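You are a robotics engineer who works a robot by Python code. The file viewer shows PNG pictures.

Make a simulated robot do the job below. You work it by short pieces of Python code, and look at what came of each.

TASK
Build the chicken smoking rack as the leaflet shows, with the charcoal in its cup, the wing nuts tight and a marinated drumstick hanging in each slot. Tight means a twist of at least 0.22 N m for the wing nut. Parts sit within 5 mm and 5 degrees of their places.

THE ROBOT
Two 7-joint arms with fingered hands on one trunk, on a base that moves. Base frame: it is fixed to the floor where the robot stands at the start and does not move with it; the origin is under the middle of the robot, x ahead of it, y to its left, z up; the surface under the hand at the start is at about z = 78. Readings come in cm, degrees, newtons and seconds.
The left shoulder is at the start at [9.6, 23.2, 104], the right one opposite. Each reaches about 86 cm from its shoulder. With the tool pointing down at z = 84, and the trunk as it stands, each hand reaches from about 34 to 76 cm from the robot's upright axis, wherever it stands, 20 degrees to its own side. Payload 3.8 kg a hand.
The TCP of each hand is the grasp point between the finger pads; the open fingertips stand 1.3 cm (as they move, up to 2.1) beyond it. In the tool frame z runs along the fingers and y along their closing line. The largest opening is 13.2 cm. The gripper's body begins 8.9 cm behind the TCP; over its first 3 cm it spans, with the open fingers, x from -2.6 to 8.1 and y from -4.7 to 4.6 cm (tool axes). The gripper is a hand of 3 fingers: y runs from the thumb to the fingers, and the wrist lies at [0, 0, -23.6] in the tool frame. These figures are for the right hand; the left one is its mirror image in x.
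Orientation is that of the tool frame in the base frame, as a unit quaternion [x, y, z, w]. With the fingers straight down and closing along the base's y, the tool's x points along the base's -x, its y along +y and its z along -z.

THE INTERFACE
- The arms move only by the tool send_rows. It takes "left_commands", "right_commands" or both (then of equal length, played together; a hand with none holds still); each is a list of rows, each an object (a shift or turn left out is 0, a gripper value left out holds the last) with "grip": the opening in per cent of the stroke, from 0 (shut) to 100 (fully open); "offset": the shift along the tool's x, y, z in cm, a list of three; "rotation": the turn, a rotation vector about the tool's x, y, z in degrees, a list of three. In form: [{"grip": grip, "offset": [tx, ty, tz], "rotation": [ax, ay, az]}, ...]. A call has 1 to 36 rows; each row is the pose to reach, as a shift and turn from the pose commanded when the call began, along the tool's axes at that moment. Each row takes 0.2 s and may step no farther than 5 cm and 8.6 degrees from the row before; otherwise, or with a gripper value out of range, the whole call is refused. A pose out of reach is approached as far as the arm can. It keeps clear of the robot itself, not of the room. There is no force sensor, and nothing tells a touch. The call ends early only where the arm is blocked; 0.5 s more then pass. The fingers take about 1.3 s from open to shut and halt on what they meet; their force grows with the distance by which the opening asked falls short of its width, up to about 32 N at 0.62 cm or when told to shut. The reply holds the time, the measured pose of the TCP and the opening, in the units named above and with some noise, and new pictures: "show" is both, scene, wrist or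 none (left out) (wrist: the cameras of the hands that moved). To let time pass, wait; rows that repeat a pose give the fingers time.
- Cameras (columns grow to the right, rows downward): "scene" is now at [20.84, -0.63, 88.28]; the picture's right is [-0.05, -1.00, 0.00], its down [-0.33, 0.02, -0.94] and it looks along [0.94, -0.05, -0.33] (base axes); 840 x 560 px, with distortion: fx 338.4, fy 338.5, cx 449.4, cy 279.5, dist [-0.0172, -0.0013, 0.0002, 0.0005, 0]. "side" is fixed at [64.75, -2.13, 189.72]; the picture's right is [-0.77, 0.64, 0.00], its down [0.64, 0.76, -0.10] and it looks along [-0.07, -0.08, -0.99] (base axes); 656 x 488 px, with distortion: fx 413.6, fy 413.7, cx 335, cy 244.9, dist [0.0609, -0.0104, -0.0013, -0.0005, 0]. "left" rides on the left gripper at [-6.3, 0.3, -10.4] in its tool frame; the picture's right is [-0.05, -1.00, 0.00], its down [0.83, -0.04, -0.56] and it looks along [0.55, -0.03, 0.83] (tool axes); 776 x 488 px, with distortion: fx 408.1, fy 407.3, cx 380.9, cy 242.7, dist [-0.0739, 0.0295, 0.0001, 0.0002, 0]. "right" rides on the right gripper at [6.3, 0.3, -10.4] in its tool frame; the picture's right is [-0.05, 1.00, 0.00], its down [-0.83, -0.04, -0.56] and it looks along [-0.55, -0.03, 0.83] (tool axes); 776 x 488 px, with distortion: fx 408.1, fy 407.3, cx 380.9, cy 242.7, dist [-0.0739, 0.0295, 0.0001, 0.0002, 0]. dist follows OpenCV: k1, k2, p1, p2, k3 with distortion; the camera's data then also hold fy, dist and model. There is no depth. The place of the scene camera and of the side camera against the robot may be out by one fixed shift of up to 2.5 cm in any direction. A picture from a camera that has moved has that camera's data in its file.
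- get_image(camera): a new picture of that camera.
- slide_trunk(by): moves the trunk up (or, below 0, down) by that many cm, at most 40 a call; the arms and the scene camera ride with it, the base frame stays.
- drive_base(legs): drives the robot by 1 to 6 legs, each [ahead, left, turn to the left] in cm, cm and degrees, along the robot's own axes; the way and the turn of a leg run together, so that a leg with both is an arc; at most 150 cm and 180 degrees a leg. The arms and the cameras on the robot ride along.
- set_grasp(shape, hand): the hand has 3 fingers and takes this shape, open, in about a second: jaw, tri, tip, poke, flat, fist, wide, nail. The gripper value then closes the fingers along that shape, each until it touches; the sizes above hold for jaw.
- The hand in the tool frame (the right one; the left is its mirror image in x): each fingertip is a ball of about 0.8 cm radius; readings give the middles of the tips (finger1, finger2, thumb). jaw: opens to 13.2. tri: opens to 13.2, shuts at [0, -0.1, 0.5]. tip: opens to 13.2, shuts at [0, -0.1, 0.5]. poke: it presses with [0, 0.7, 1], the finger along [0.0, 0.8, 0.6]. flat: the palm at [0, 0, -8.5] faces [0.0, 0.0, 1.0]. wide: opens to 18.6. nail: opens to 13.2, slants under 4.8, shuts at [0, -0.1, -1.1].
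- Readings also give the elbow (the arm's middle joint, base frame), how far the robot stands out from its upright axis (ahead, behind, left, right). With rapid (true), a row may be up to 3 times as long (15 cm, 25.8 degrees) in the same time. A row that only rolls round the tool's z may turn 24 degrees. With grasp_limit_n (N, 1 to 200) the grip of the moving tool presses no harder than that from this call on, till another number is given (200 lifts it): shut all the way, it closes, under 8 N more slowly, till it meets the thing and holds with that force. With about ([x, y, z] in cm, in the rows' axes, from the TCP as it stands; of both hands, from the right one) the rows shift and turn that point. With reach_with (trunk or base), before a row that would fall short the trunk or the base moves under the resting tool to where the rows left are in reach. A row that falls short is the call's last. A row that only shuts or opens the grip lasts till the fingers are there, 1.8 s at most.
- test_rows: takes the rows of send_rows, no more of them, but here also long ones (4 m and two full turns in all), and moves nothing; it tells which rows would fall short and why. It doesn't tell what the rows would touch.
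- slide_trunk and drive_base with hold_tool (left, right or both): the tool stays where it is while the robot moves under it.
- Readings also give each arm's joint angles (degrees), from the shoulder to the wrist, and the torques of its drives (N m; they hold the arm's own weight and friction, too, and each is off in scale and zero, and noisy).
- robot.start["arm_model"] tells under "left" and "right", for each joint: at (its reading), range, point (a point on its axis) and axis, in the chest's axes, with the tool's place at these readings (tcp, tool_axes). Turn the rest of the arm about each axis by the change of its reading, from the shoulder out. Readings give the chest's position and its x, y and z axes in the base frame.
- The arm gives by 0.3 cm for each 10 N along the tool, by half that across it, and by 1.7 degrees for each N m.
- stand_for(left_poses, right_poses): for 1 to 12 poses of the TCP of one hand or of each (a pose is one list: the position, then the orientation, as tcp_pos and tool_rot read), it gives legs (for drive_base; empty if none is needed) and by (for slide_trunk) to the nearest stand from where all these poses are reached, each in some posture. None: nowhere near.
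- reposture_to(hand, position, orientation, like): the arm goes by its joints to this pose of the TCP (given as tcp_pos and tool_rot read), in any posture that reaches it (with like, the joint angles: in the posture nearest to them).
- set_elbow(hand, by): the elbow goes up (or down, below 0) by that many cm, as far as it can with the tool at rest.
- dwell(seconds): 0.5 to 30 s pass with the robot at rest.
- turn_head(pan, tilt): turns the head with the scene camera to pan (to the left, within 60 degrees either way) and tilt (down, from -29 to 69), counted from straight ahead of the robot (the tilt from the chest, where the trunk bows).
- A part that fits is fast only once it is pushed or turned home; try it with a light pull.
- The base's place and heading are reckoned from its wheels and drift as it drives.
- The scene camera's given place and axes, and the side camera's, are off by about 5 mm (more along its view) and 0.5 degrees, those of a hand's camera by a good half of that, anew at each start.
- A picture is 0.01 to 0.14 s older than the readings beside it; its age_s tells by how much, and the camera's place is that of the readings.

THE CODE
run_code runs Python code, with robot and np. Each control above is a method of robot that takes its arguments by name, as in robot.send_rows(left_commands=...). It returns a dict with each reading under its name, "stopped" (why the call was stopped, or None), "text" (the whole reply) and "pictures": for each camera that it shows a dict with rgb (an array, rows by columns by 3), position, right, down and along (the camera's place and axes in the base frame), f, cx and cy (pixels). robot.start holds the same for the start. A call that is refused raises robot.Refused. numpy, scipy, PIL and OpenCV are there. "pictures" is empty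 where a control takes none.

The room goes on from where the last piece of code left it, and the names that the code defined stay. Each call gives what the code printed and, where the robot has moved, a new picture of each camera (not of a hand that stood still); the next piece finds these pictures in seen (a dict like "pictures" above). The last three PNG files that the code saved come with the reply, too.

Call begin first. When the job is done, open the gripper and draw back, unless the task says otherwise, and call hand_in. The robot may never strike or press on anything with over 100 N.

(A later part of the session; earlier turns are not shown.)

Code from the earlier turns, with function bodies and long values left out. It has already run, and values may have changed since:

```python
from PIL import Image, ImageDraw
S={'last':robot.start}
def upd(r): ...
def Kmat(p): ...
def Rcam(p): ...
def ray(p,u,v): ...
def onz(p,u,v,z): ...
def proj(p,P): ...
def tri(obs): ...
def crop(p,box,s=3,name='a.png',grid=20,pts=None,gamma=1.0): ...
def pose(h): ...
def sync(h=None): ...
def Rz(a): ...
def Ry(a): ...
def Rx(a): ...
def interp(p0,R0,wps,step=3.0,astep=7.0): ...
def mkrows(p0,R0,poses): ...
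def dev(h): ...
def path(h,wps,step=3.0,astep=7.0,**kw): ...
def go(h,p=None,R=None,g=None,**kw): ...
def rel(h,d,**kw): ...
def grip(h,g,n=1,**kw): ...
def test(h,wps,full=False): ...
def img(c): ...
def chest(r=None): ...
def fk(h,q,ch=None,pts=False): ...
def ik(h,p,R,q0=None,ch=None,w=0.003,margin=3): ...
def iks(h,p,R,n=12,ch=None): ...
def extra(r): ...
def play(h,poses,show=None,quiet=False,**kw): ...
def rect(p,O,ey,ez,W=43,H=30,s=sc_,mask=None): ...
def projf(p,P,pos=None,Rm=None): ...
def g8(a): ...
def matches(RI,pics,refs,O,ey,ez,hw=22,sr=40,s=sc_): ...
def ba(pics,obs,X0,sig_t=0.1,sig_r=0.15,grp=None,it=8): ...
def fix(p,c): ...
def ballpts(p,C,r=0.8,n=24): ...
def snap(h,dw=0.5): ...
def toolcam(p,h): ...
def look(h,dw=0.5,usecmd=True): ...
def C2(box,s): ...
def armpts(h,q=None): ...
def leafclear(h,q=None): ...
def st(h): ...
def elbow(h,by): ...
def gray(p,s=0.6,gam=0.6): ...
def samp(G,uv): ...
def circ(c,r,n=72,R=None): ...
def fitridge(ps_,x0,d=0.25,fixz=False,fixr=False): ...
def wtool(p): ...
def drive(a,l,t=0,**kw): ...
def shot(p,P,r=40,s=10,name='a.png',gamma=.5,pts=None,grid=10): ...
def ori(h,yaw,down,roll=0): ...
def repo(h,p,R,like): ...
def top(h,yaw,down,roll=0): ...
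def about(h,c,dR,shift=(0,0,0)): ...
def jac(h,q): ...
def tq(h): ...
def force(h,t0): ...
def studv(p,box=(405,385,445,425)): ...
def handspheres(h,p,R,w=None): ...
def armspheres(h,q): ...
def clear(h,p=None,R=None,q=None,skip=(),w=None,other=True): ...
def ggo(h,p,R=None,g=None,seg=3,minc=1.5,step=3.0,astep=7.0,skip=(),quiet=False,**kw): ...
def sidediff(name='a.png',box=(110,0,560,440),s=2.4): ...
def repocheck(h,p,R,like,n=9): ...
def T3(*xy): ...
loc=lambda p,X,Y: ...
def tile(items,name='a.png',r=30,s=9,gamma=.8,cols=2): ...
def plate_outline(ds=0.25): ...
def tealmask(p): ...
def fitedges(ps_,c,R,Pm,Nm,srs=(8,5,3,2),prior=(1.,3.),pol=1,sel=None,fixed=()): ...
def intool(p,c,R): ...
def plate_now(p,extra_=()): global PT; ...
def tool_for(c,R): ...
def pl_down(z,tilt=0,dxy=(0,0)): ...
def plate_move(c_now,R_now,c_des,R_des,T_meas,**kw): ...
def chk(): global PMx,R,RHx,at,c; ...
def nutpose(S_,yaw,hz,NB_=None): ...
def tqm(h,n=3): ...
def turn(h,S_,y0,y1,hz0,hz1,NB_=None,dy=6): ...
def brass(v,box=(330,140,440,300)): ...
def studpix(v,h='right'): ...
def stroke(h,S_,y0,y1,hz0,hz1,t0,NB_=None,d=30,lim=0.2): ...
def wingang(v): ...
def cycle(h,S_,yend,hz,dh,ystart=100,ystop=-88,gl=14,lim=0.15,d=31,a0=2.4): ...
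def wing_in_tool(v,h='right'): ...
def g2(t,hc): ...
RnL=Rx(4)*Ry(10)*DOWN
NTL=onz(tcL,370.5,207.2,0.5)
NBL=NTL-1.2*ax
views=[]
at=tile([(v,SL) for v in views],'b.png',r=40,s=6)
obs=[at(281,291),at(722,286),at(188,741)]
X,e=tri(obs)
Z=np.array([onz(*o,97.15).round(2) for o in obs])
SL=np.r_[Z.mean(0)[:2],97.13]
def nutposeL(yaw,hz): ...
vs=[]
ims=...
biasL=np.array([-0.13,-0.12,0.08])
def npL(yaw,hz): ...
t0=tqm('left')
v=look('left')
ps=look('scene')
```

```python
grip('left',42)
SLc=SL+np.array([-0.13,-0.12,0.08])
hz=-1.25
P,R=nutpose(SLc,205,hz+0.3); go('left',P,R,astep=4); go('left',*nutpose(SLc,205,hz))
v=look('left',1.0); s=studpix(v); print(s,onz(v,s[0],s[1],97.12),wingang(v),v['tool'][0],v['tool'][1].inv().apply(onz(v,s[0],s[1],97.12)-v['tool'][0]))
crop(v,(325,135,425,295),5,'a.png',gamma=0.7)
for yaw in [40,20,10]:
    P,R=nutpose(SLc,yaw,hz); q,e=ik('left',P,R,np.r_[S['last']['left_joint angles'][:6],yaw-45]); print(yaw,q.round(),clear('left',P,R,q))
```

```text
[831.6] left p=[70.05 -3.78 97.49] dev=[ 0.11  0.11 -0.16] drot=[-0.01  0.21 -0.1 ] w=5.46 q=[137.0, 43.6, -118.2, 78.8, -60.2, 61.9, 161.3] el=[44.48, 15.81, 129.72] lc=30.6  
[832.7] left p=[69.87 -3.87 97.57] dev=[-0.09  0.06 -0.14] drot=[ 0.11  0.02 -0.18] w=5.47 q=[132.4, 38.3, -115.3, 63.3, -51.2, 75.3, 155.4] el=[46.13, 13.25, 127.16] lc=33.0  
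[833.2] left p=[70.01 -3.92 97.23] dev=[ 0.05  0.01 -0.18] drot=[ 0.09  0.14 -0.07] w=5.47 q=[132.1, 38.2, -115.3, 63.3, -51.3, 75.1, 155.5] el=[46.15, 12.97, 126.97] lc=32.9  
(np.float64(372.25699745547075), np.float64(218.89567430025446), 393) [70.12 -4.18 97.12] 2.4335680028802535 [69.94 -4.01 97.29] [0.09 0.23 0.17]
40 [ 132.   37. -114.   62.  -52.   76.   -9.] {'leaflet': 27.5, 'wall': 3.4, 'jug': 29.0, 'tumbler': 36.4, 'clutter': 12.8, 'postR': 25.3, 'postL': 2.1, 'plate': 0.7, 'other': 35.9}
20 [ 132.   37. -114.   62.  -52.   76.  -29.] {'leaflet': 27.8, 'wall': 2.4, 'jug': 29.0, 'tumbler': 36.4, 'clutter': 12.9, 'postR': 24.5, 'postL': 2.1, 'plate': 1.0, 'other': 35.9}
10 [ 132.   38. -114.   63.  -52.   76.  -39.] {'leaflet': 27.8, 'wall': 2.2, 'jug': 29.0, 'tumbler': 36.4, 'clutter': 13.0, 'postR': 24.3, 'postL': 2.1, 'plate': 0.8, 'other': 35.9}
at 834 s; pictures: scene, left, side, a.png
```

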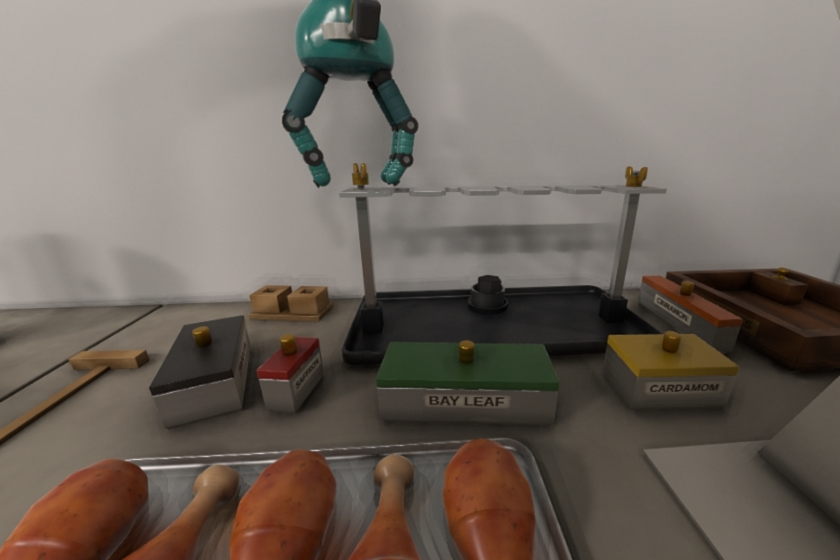

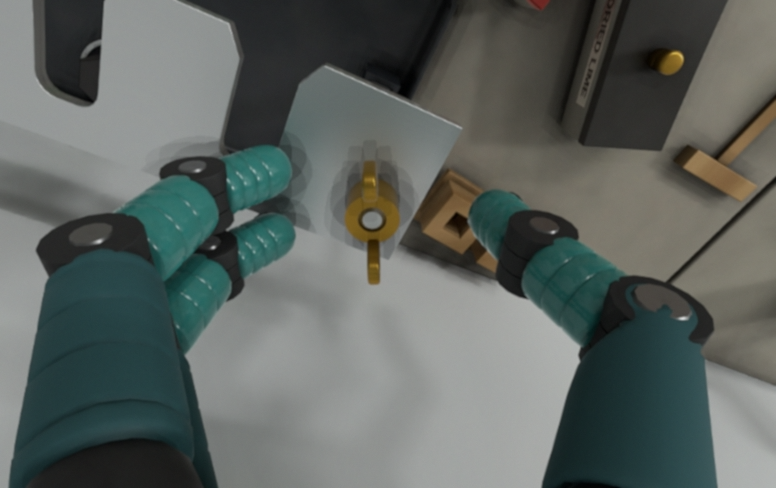

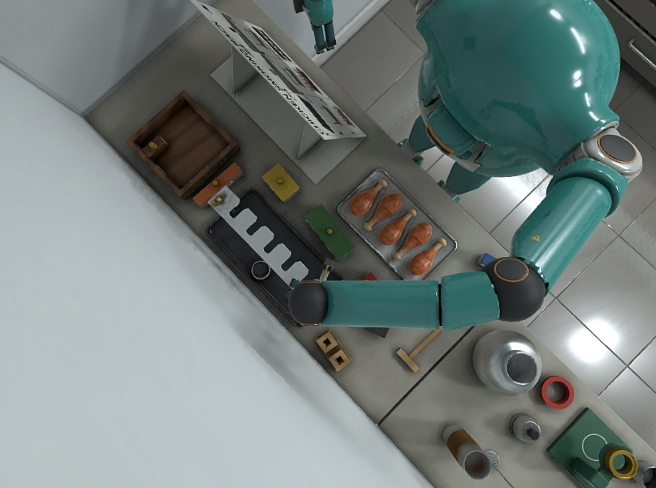

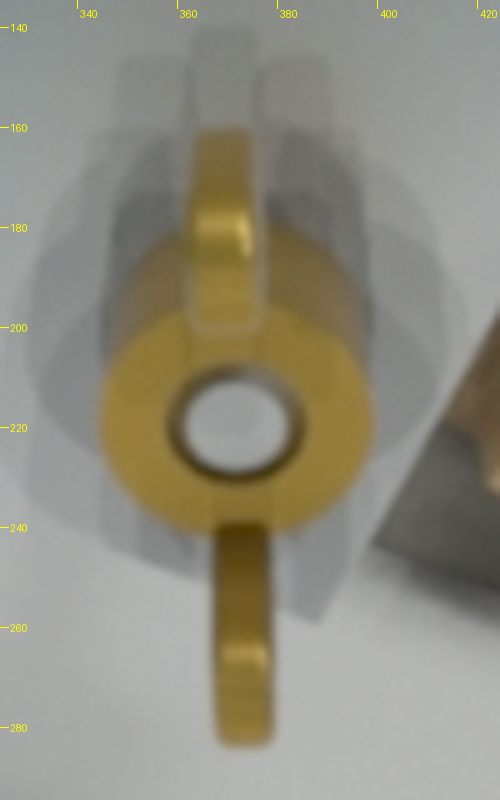

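```python
SLc=np.array([70.08,-4.22,97.25]); NB=np.array([-0.03,0.29,1.45]); hz=-1.25
go('left',*nutpose(SLc,209,hz)); t0=tqm('left',2)
grip('left',0,grasp_limit_n=14); grip('left',0,n=2)
go('left',*nutpose(SLc,209,hz-0.06)); hz-=0.06
y,hz,tight=stroke('left',SLc,209,21,hz,hz-0.06,t0,d=31)
v=look('left')
crop(v,(325,135,425,295),5,'a.png',gamma=0.7)
ps=look('scene'); crop(ps,(320,130,400,220),9,'b.png')
```

```text
[834.8] left p=[69.96 -3.78 97.23] dev=[-0.01  0.17 -0.22] drot=[ 0.11  0.03 -0.15] w=5.47 q=[132.4, 38.2, -115.9, 63.4, -50.8, 74.8, 159.3] el=[46.01, 13.41, 126.66] lc=32.9  
[837.9] left p=[69.97 -3.75 97.19] dev=[ 0.    0.2  -0.26] drot=[ 0.11  0.03 -0.15] w=0.85 q=[132.4, 38.3, -115.9, 63.4, -50.8, 74.8, 159.3] el=[46.33, 13.22, 127.09] lc=33.0  
[838.6] left p=[69.97 -3.76 97.19] dev=[ 0.    0.19 -0.26] drot=[ 0.11  0.03 -0.15] w=0.81 q=[132.3, 38.3, -115.9, 63.5, -50.8, 74.7, 159.3] el=[46.33, 13.22, 127.09] lc=33.0  
[839.0] left p=[69.98 -3.76 97.18] dev=[ 0.01  0.19 -0.21] drot=[ 0.11  0.03 -0.15] w=0.81 q=[132.3, 38.3, -115.9, 63.5, -50.8, 74.7, 159.3] el=[46.33, 13.22, 127.09] lc=33.0  
178 -1.32 F [-0.1 -3.  -0.8] t7 -0.04 [ 0.19  0.17 -0.09] [-0.   -0.   -0.19] w 
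146 -1.33 F [-1.1 -0.8  1.7] t7 -0.06 [ 0.12  0.11 -0.15] [-0.08  0.14 -0.16] w 
115 -1.34 F [-3.2  0.5  1.9] t7 -0.06 [ 0.13  0.12 -0.17] [-0.13  0.22  0.07] w 
84 -1.35 F [-2.4 -0.3  3.6] t7 0.02 [ 0.1   0.02 -0.15] [0.17 0.15 0.17] w 
52 -1.36 F [-4.3  1.3  4.2] t7 -0.03 [-0.01  0.   -0.14] [ 0.05  0.15 -0.02] w 
21 -1.37 F [-2.9  2.2  3.5] t7 -0.04 [ 0.01  0.15 -0.17] [-0.13  0.09 -0.15] w
at 850 s; pictures: scene, left, side, a.png, b.png
```

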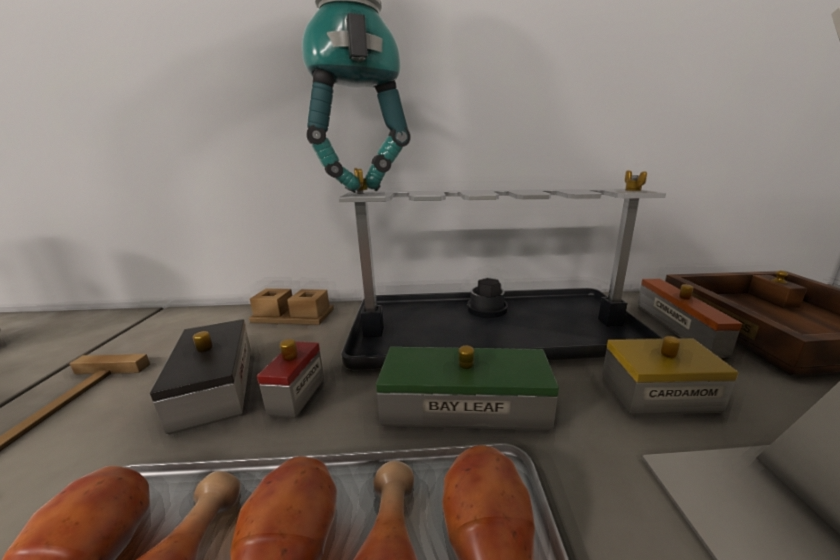

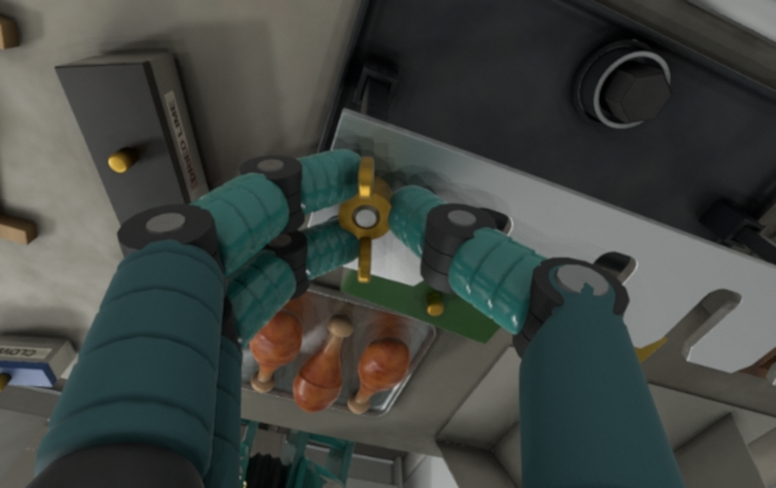

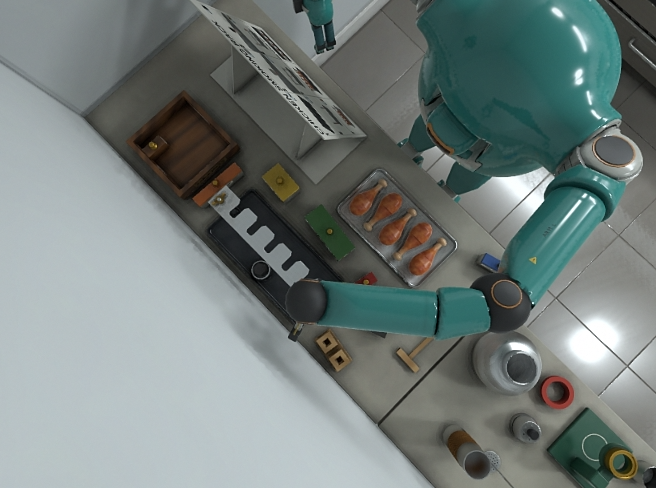

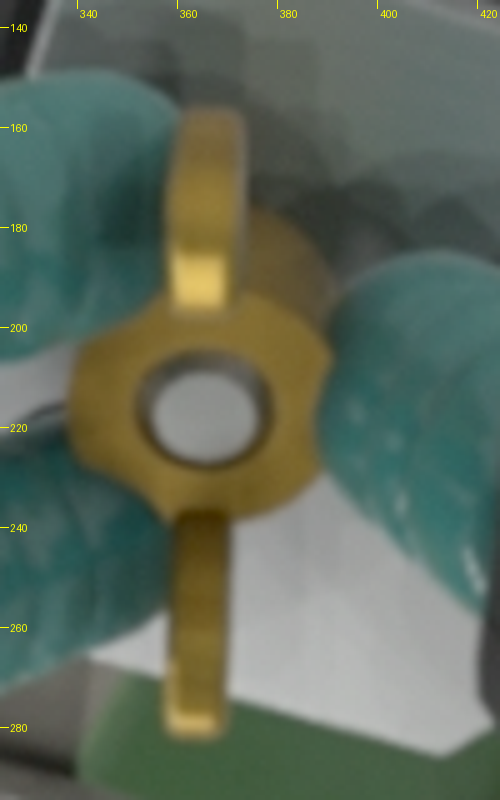

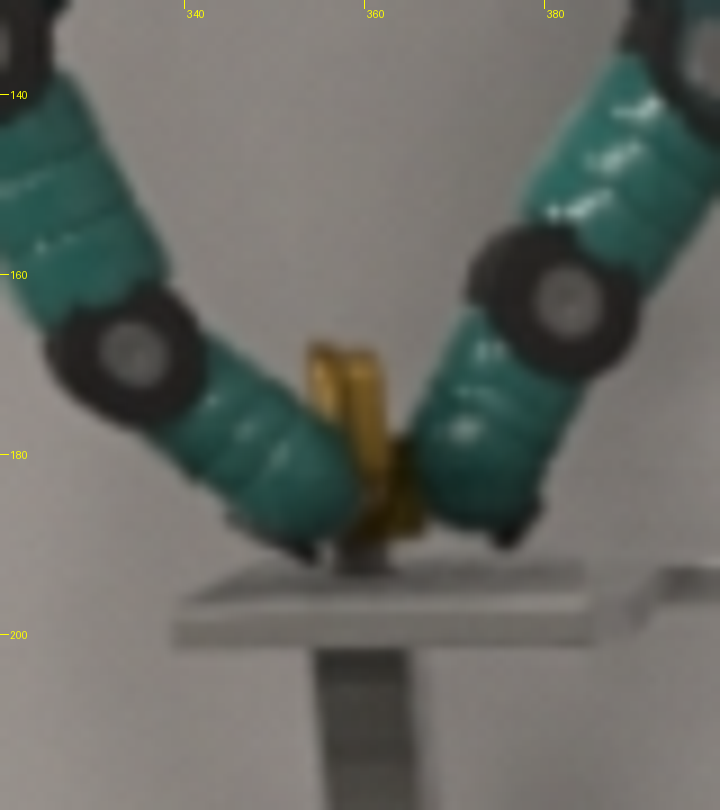

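```python
rec=[]
for k in range(3):
    y,hz,tight,v1,t0=cycle('left',SLc,y,hz,0.045,ystart=203,ystop=20,d=31,a0=-2.4)
    rec.append(v1)
    if tight: break
v=look('left')
ims=[np.array(crop(w,(325,135,425,295),3.5,'tmp_.jpg',gamma=0.7)) for w in rec+[v]]
Image.fromarray(np.hstack(ims)).save('a.png')
ps=look('scene'); crop(ps,(320,130,400,220),9,'b.png'); print(tight)
```

```text
stud px [369.9 218.4 475. ] world [70.11 -4.16 97.2 ] wing -3.8
[860.6] left p=[69.94 -3.84 97.  ] dev=[-0.06  0.1  -0.33] drot=[ 0.04 -0.23  0.  ] w=0.76 q=[129.5, 38.4, -112.4, 62.9, -54.1, 75.6, 153.2] el=[46.42, 13.91, 126.26] lc=32.8  
171 -1.38 F [-0.3 -0.3  0.6] t7 -0.11 [ 0.04  0.18 -0.14] [-0.12 -0.11  0.02] w 
141 -1.38 F [-1.1 -0.   2.4] t7 -0.01 [ 0.07  0.08 -0.19] [-0.22  0.08  0.02] w 
111 -1.39 F [-1.1 -0.6  2.1] t7 -0.1 [ 0.14  0.15 -0.16] [ 0.04  0.25 -0.12] w 
81 -1.4 F [-2.7  0.2  3. ] t7 0.0 [ 0.05  0.2  -0.13] [ 0.17  0.15 -0.25] w 
50 -1.41 F [-1.9 -0.6  4.1] t7 0.03 [ 0.1   0.29 -0.11] [0.1  0.05 0.27] w 
20 -1.42 F [-4.   1.   5.3] t7 -0.09 [ 0.09  0.11 -0.  ] [0.32 0.17 0.04] w 
stud px [371.4 218.1 500. ] world [70.1 -4.1 97.2] wing -8.0
[881.6] left p=[69.88 -3.78 97.13] dev=[-0.14  0.16 -0.16] drot=[-0.   -0.    0.04] w=0.44 q=[129.8, 38.4, -112.7, 62.7, -53.5, 75.8, 149.3] el=[46.23, 13.63, 126.41] lc=32.9  
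168 -1.42 F [-0.7  0.   0.3] t7 -0.07 [ 0.03  0.14 -0.28] [-0.22  0.14 -0.28] w 
139 -1.43 F [-1.4  0.6  0.1] t7 -0.07 [-0.01  0.22 -0.2 ] [ 0.19  0.17 -0.09] w 
109 -1.44 F [-1.2 -0.8 -0.3] t7 -0.08 [ 0.11  0.1  -0.14] [-0.03  0.16 -0.11] w 
79 -1.44 F [-2.9  0.7  1.2] t7 -0.03 [ 0.02  0.18 -0.17] [ 0.03  0.32 -0.26] w 
50 -1.45 F [-3.3  1.1  0.9] t7 -0.11 [ 0.08  0.13 -0.3 ] [0.21 0.1  0.  ] w 
20 -1.46 F [-2.6 -0.2  0.7] t7 -0.1 [ 0.18  0.09 -0.3 ] [ 0.25 -0.07 -0.08] w 
stud px [369.2 217.9 564. ] world [70.05 -4.26 97.2 ] wing -13.5
[900.4] left p=[70.18 -3.58 97.02] dev=[ 0.14  0.35 -0.22] drot=[-0.01  0.11 -0.15] w=0.59 q=[130.2, 38.9, -112.1, 63.1, -54.2, 76.3, 144.7] el=[46.34, 13.66, 126.16] lc=33.1  
164 -1.47 F [-1.2  0.6  3.3] t7 -0.02 [ 0.03  0.24 -0.18] [0.24 0.08 0.13] w 
136 -1.48 F [-1.1  0.6  3.1] t7 -0.09 [ 0.09  0.23 -0.24] [ 0.24  0.27 -0.24] w 
107 -1.48 F [-1.2 -0.1  2.3] t7 -0.11 [ 0.16  0.1  -0.33] [ 0.04  0.25 -0.26] w 
78 -1.49 F [-2.  -0.1  2.5] t7 -0.07 [ 0.07  0.03 -0.24] [ 0.09  0.07 -0.13] w 
49 -1.5 F [-2.7  0.3  2.9] t7 -0.07 [ 0.16  0.12 -0.23] [0.16 0.2  0.03] w 
20 -1.5 F [-2.5  0.9  2.9] t7 -0.1 [ 0.17  0.04 -0.3 ] [ 0.11  0.02 -0.08] w 
False
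at 910 s; pictures: scene, side, a.png, b.png
```

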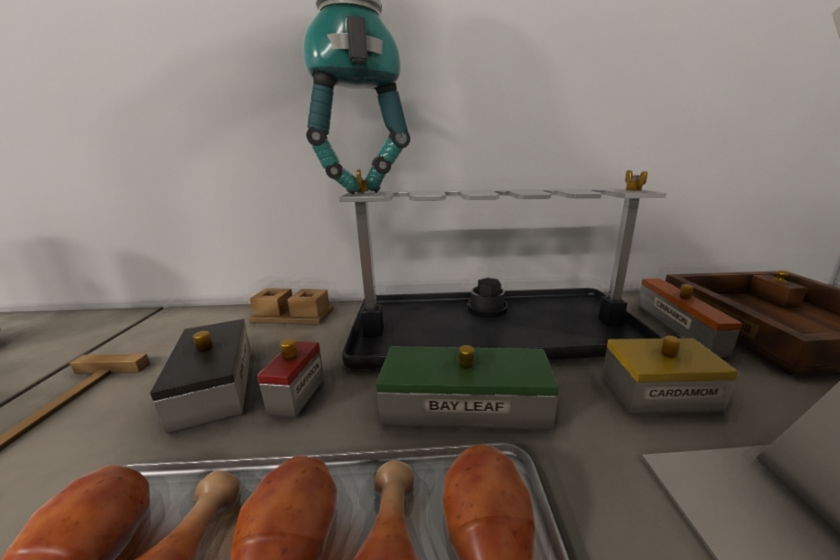

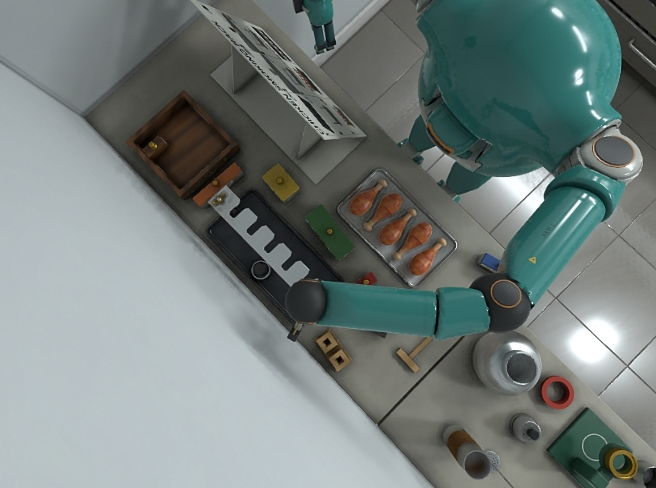

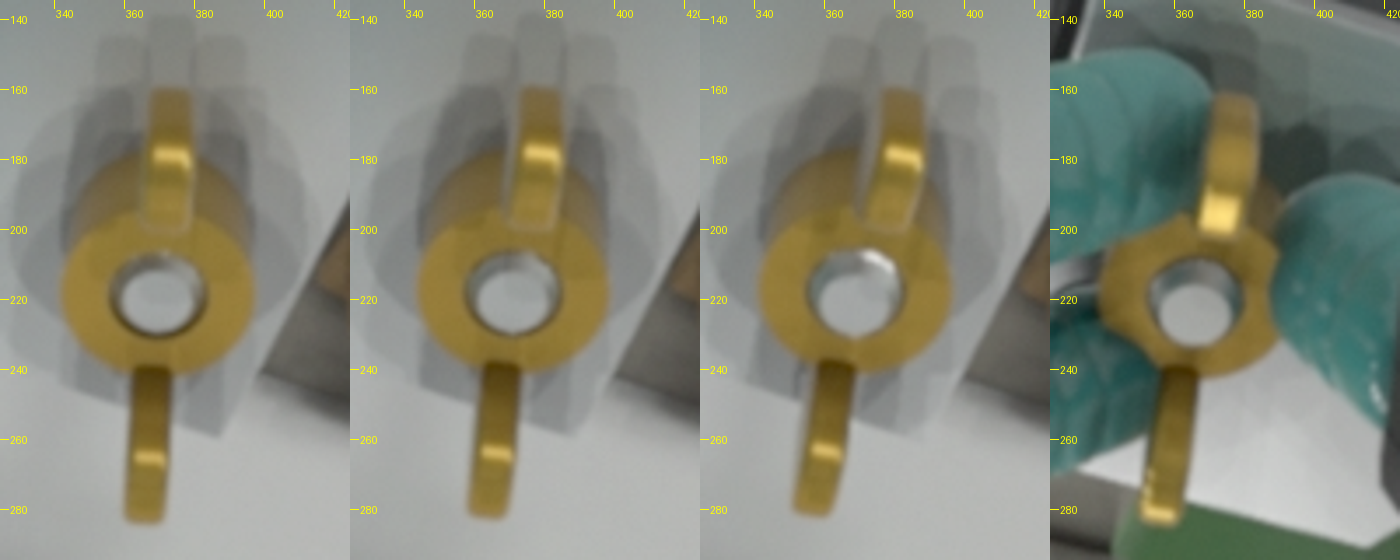

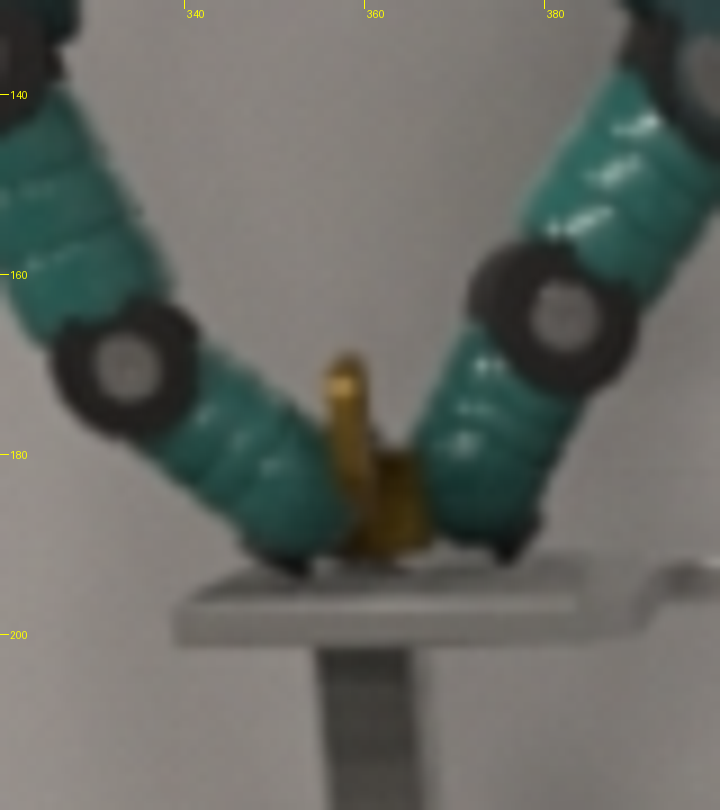

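```python
rec=[]; SLc=np.array([70.04,-4.28,97.25])
for k in range(3):
    y,hz,tight,v1,t0=cycle('left',SLc,y,hz,0.02,ystart=197,ystop=22,d=22,a0=-2.4,lim=0.17)
    rec.append(v1)
    if tight: break
v=look('left')
ims=[np.array(crop(w,(325,135,425,295),3.5,'tmp_.jpg',gamma=0.7)) for w in rec+[v]]
Image.fromarray(np.hstack(ims)).save('a.png')
ps=look('scene'); crop(ps,(320,130,400,220),9,'b.png'); print(tight)
```

```text
stud px [370.3 233.4 570. ] world [70.44 -4.14 97.2 ] wing -5.9
[921.0] left p=[70.18 -3.94 96.91] dev=[ 0.18  0.05 -0.29] drot=[-0.01  0.11  0.06] w=0.89 q=[128.8, 38.5, -110.7, 62.6, -55.4, 76.5, 145.7] el=[46.48, 13.79, 125.86] lc=32.8  
172 -1.51 F [ 0.1 -1.5  1.9] t7 -0.06 [ 0.12  0.05 -0.26] [-0.12 -0.11  0.09] w 
151 -1.51 F [ 0.1 -2.6  1.8] t7 -0.01 [ 0.1   0.13 -0.11] [-0.08  0.14  0.08] w 
129 -1.51 F [-0.5 -4.3  1.6] t7 -0.14 [ 0.04  0.26 -0.1 ] [0.31 0.11 0.12] w 
108 -1.52 F [-0.4 -6.1  1.6] t7 -0.11 [ 0.05  0.41 -0.14] [0.29 0.21 0.1 ] w 
86 -1.52 F [-1.7 -7.1 -0.1] t7 -0.08 [ 0.    0.49 -0.11] [0.25 0.07 0.12] w 
65 -1.52 F [-2.4 -6.   0.9] t7 -0.04 [ 0.25  0.46 -0.08] [0.1  0.06 0.36] w 
43 -1.52 F [-5.1 -5.6  0.8] t7 -0.08 [ 0.22  0.55 -0.03] [0.36 0.02 0.05] w 
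22 -1.52 F [-5.8 -3.9  1.9] t7 -0.08 [ 0.19  0.21 -0.14] [ 0.27 -0.18  0.49] w 
stud px [366.5 228.  620. ] world [70.37 -4.33 97.2 ] wing -4.1
[942.1] left p=[70.2  -4.02 97.  ] dev=[ 0.21 -0.03 -0.17] drot=[-0.11 -0.02 -0.24] w=1.64 q=[129.6, 38.5, -112.0, 62.9, -54.2, 75.9, 146.8] el=[46.71, 13.48, 126.14] lc=32.7  
174 -1.53 F [ 0.6 -1.  -0.9] t7 -0.1 [ 0.08  0.09 -0.15] [-0.23 -0.1   0.09] w 
152 -1.53 F [-0.7 -1.3  0.3] t7 -0.02 [ 0.12  0.15 -0.2 ] [ 0.08 -0.14  0.2 ] w 
130 -1.53 F [-1.3 -2.   0.5] t7 -0.08 [ 0.16  0.33 -0.24] [ 0.05  0.1  -0.1 ] w 
109 -1.54 F [-2.   0.5  0.5] t7 0.05 [ 0.18  0.15 -0.1 ] [ 0.32  0.05 -0.05] w 
87 -1.54 F [-4.6  2.   1.3] t7 -0.1 [ 0.28 -0.08 -0.23] [ 0.08 -0.08 -0.07] w 
65 -1.54 F [-4.5  4.1  1.7] t7 -0.09 [ 0.22 -0.02 -0.23] [-0.25 -0.03 -0.04] w 
44 -1.54 F [-2.4  4.1  1.9] t7 -0.07 [-0.05 -0.35 -0.29] [-0.23  0.28 -0.  ] w 
22 -1.54 F [-3.2  4.6  3.2] t7 -0.03 [-0.   -0.33 -0.28] [-0.16  0.2  -0.32] w 
stud px [371.4 228.4 626. ] world [70.32 -4.02 97.2 ] wing 37.0
[963.3] left p=[70.09 -3.9  96.97] dev=[ 0.26  0.18 -0.19] drot=[-0.  -0.  -0.1] w=1.02 q=[139.0, 31.8, -135.4, 62.7, -31.5, 66.9, 172.7] el=[44.9, 9.95, 129.94] lc=32.4  
210 -1.55 F [-0.3 -1.   0.2] t7 -0.02 [ 0.06  0.18 -0.12] [-0.19 -0.17  0.13] w 
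189 -1.55 F [-1.7 -1.2  2.4] t7 -0.06 [ 0.01  0.2  -0.1 ] [ 0.1   0.12 -0.14] w 
168 -1.55 F [-0.7 -3.5  1.4] t7 -0.04 [ 0.15  0.1  -0.14] [0.01 0.11 0.02] w 
148 -1.55 F [-1.1 -3.1  2.1] t7 -0.06 [ 0.12  0.28 -0.14] [0.17 0.19 0.16] w 
127 -1.56 F [-1.7 -4.2  1.6] t7 -0.05 [ 0.09  0.08 -0.19] [0.1  0.2  0.13] w 
106 -1.56 F [-2.8 -3.5  2.5] t7 -0.07 [ 0.24  0.08 -0.12] [0.19 0.43 0.06] w 
85 -1.56 F [-6.2 -1.5  3.2] t7 -0.06 [ 0.22  0.18 -0.1 ] [0.   0.   0.11] w 
64 -1.56 F [-7.  -0.6  4.1] t7 -0.07 [ 0.08  0.09 -0.28] [-0.1  -0.06 -0.  ] w 
43 -1.56 F [-5.2 -1.8  1. ] t7 -0.05 [ 0.17  0.05 -0.27] [-0.04  0.11  0.14] w 
22 -1.56 F [-4.2 -1.1  1.6] t7 -0.03 [ 0.18  0.24 -0.12] [0.   0.   0.15] w 
False
at 976 s; pictures: scene, left, side, a.png, b.png
```

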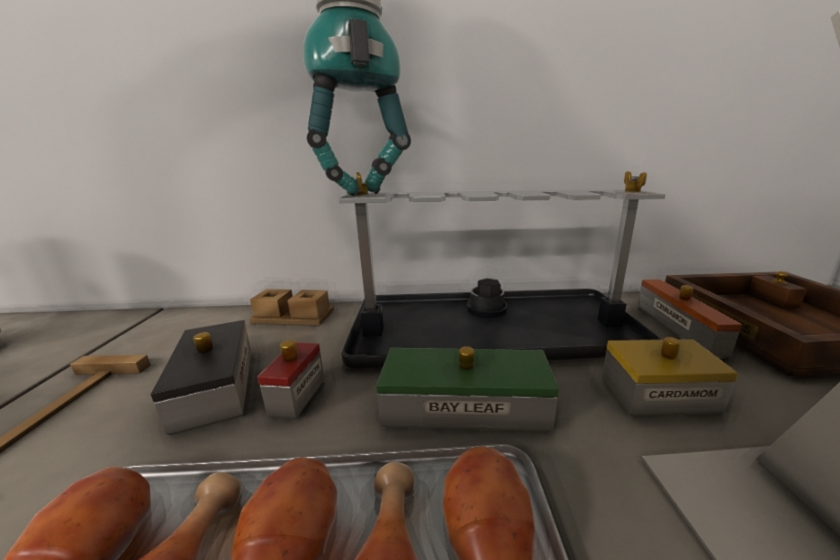

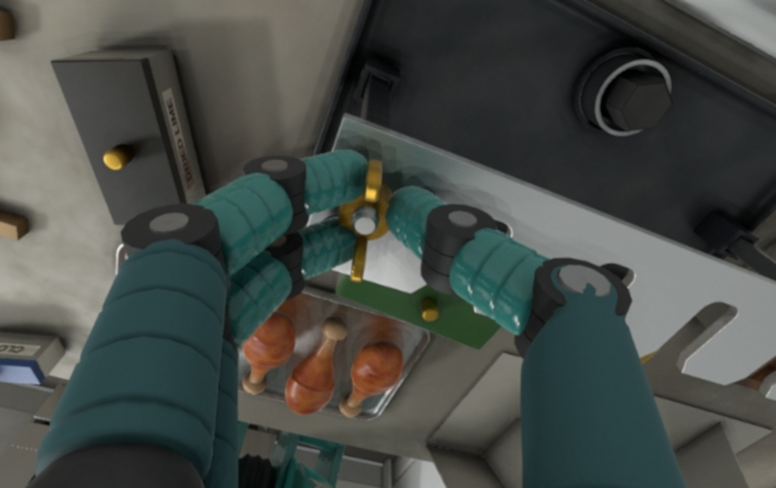

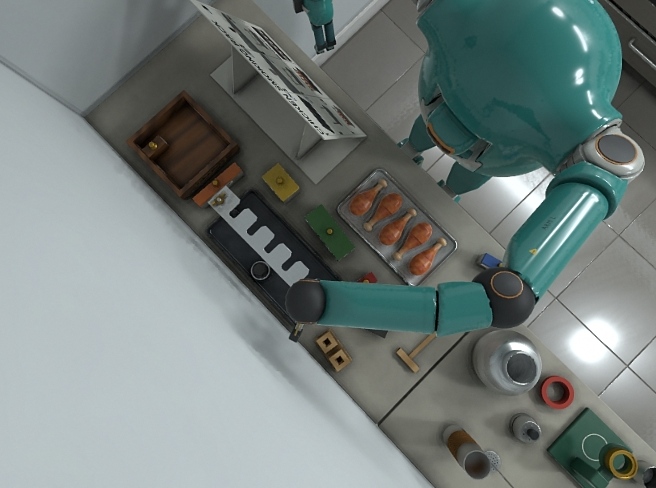

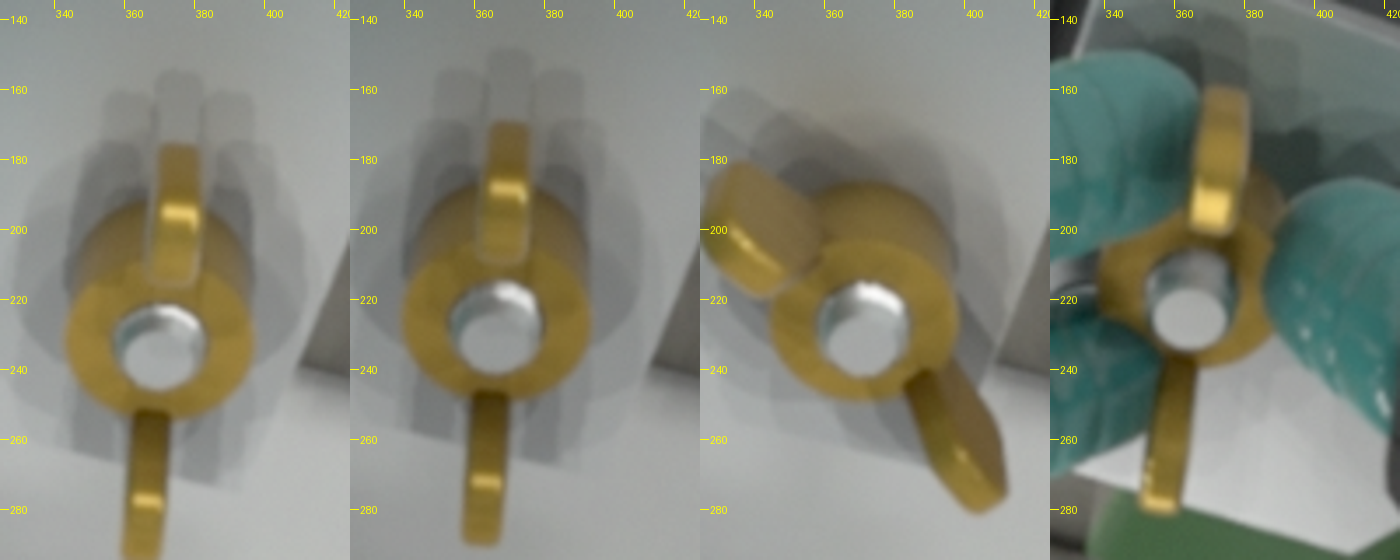

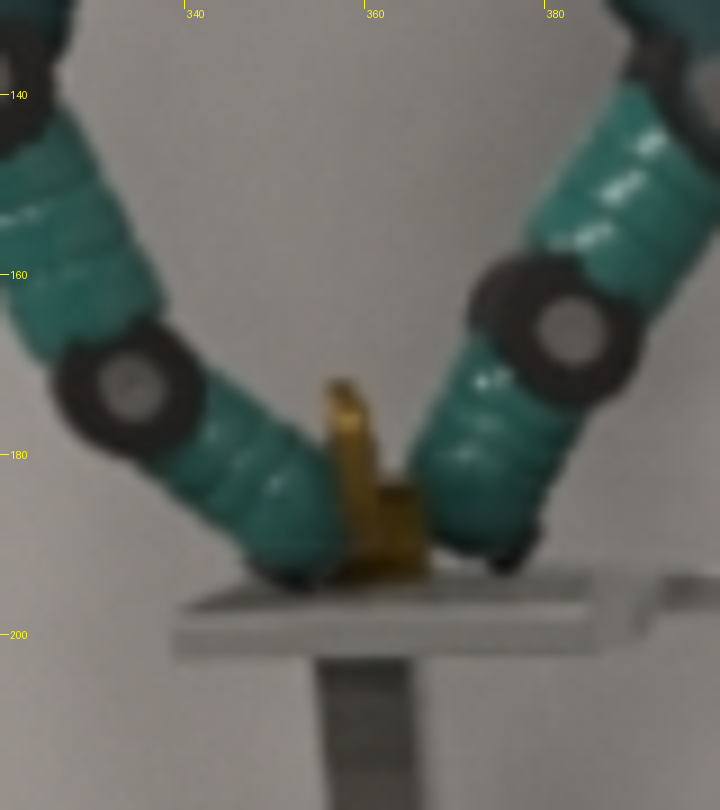

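```python
def regrip(h,S_,yend,hz,ystart,gl=14,a0=-2.4,NBt=np.array([0.0,0.29])):
    grip(h,42,quiet=True)
    go(h,*nutpose(S_,yend,hz+0.35),quiet=True)
    turn(h,S_,yend,ystart,hz+0.35,hz+0.35,dy=12)
    go(h,*nutpose(S_,ystart,hz),quiet=True)
    y0=ystart; S2=np.array(S_,float)
    for it in range(3):
        v=look(h,0.7); s=studpix(v); a=wingang(v); X=onz(v,s[0],s[1],96.9); xt=v['tool'][1].inv().apply(X-v['tool'][0])
        print('stud world',X.round(2),'in tool',xt.round(2),'wing',round(a,1),'z',v['tool'][0][2].round(2))
        err=v['tool'][1].apply(np.r_[xt[:2]-NBt,0]); da=(a-a0)*0.87
        if np.linalg.norm(err)<0.1 and abs(da)<3: break
        S2[:2]+=err[:2]; y0+=da; go(h,*nutpose(S2,y0,hz),quiet=True)
    t0=tqm(h,2)
    grip(h,0,grasp_limit_n=gl,quiet=True); grip(h,0,n=2)
    return S2,y0,t0,v
S2,y0,t0,v1=regrip('left',SLc,y,hz,197)
print(S2,y0)
v=look('left')
ims=[np.array(crop(w,(325,135,425,295),5,'tmp_.jpg',gamma=0.7)) for w in [v1,v]]
Image.fromarray(np.hstack(ims)).save('a.png')
ps=look('scene'); crop(ps,(320,150,680,350),3,'b.png')
```

```text
stud world [70.54 -4.03 96.9 ] in tool [0.41 0.25 0.04] wing -4.1 z 96.94
stud world [70.48 -4.04 96.9 ] in tool [0.   0.24 0.11] wing -2.5 z 97.01
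[988.4] left p=[70.52 -3.75 96.97] dev=[ 0.15  0.08 -0.17] drot=[-0.02  0.11 -0.  ] w=0.95 q=[134.8, 34.3, -126.6, 60.7, -40.3, 70.8, 140.2] el=[46.11, 11.17, 128.02] lc=32.9  
[70.42 -4.12 97.25] 195.51678793265393
at 989 s; pictures: scene, left, side, a.png, b.png
```

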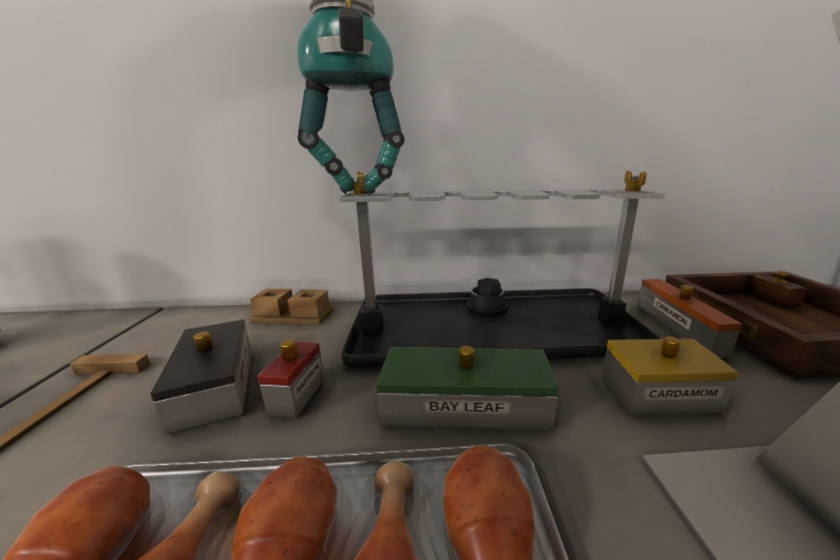

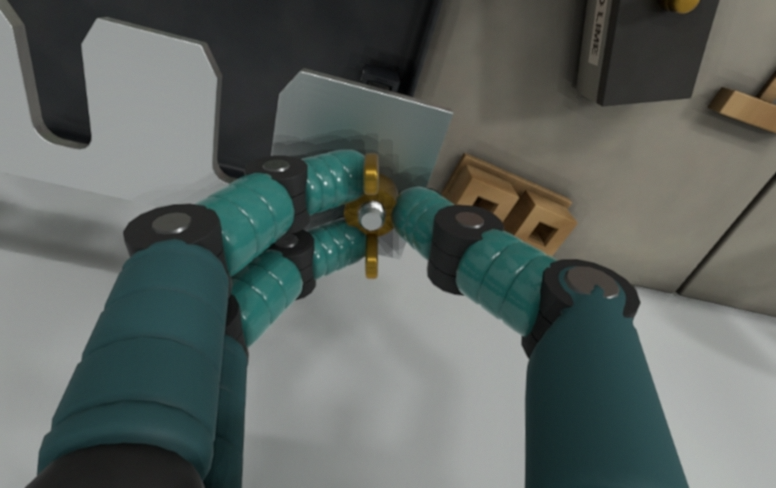

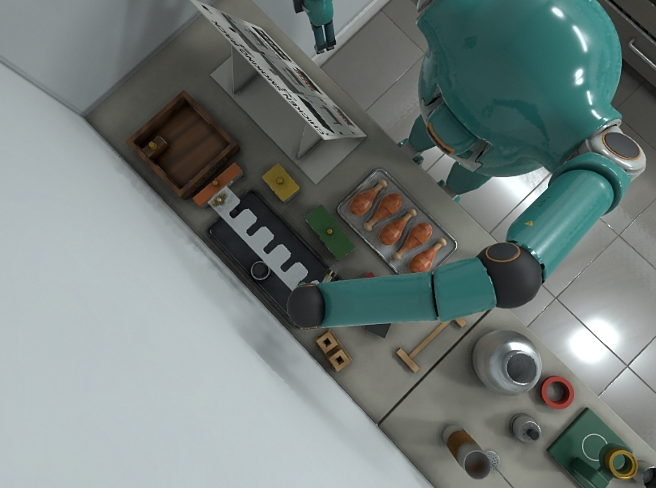

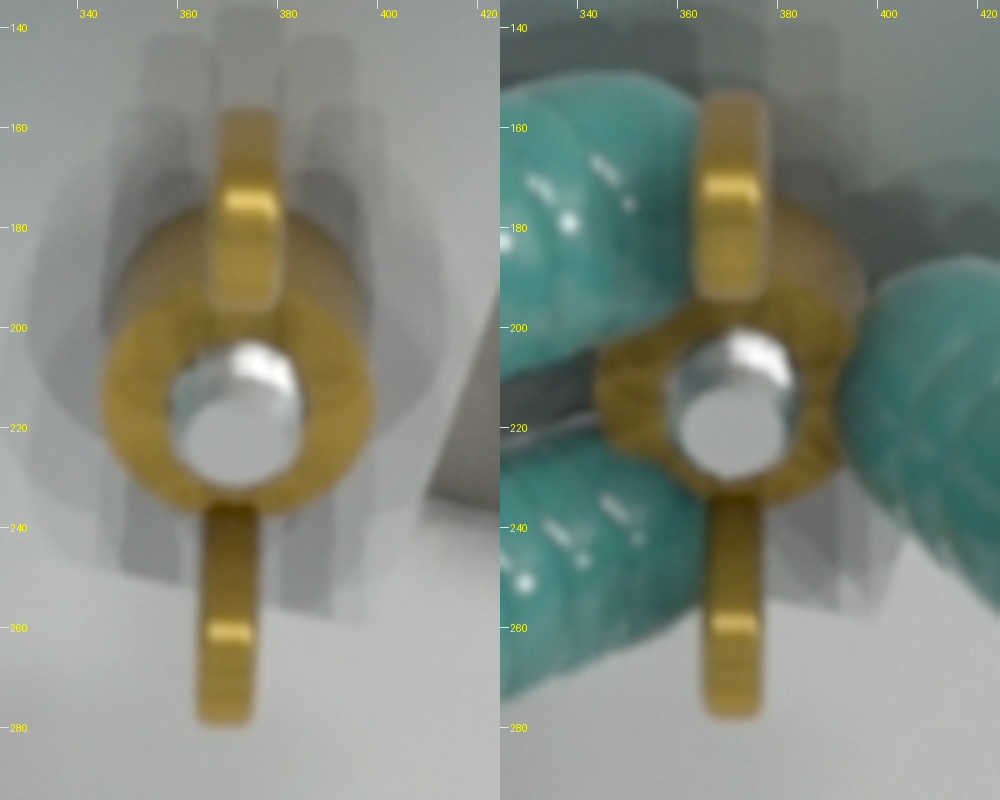

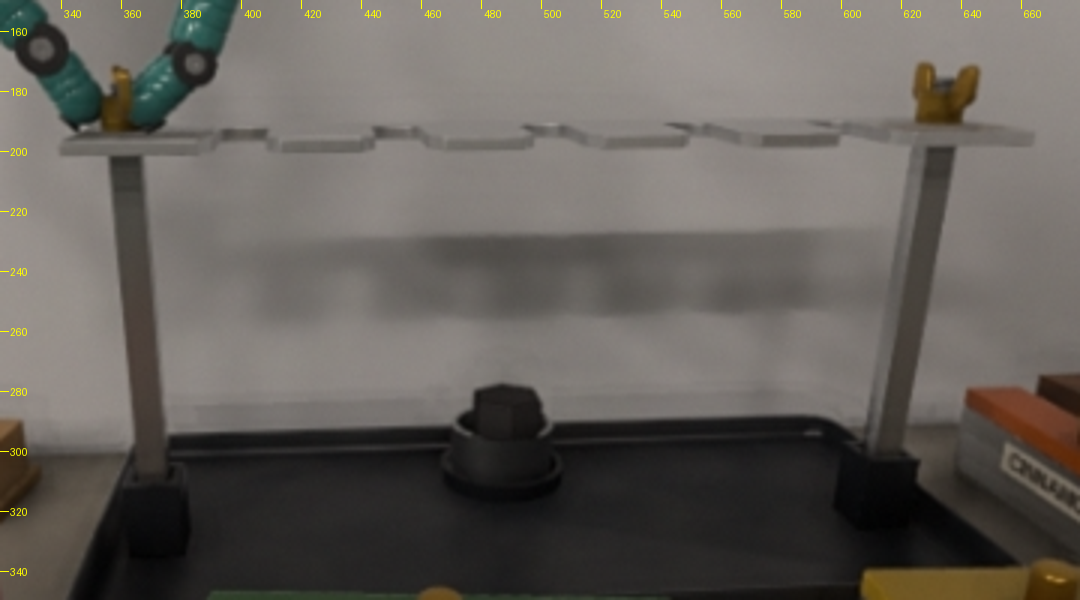

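```python
NB=np.array([-0.08,0.29,1.45])
S2=np.array([70.35,-4.13,97.25])
y,hz,tight=stroke('left',S2,y0,22,hz,hz-0.02,t0,d=11,lim=0.17)
v=look('left')
crop(v,(325,135,425,295),5,'a.png',gamma=0.7)
ps=look('scene'); crop(ps,(320,130,400,220),9,'b.png'); print(tight,y)
```

```text
185 -1.57 F [-0.3 -0.   1.8] t7 0.02 [ 0.13  0.15 -0.13] [-0.    0.11  0.37] w 
174 -1.57 F [-0.1 -0.7  1.6] t7 -0.06 [ 0.19  0.11 -0.06] [0.13 0.34 0.1 ] w 
163 -1.57 F [-0.5 -0.4  1.8] t7 -0.08 [ 0.16  0.11 -0.06] [ 0.16  0.32 -0.12] w 
152 -1.57 F [-0.6 -0.3  1.7] t7 -0.11 [ 0.08  0.19 -0.07] [ 0.14  0.08 -0.15] w 
141 -1.57 F [-1.1 -0.   1.7] t7 -0.08 [ 0.05  0.2  -0.08] [0.22 0.29 0.28] w 
130 -1.57 F [-2.7  0.3  2.6] t7 -0.08 [ 0.1   0.13 -0.18] [ 0.15  0.06 -0.14] w 
120 -1.57 F [-1.8  0.1  1.9] t7 0.0 [ 0.06  0.15 -0.19] [0.16 0.04 0.24] w 
109 -1.58 F [-3.   1.6  3.5] t7 -0.06 [ 0.03  0.23 -0.2 ] [ 0.16  0.03 -0.05] w 
98 -1.58 F [-2.   0.1  2.2] t7 -0.1 [ 0.    0.23 -0.11] [0.16 0.01 0.27] w 
87 -1.58 F [-1.6  0.1  2.3] t7 -0.1 [ 0.05  0.14 -0.02] [0.08 0.08 0.26] w 
76 -1.58 F [-2.2 -0.2  0.8] t7 -0.08 [ 0.04  0.19 -0.13] [ 0.16 -0.02  0.13] w 
65 -1.58 F [-4.   0.8  2.7] t7 -0.02 [-0.01  0.19 -0.21] [ 0.16 -0.03 -0.13] w 
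55 -1.58 F [-2.  -0.3  2. ] t7 -0.02 [ 0.17  0.19 -0.06] [ 0.15 -0.05 -0.02] w 
44 -1.58 F [-3.4  0.3  3.5] t7 -0.1 [ 0.18  0.18 -0.05] [0.21 0.09 0.25] w 
33 -1.58 F [-2.5 -0.9  2.7] t7 -0.04 [ 0.04  0.2  -0.17] [-0.03  0.11  0.26] w 
22 -1.58 F [-2.3 -0.6  2.5] t7 -0.01 [ 0.12  0.22 -0.09] [0.05 0.36 0.26] w 
False 22.0
at 1004 s; pictures: scene, left, side, a.png, b.png
```

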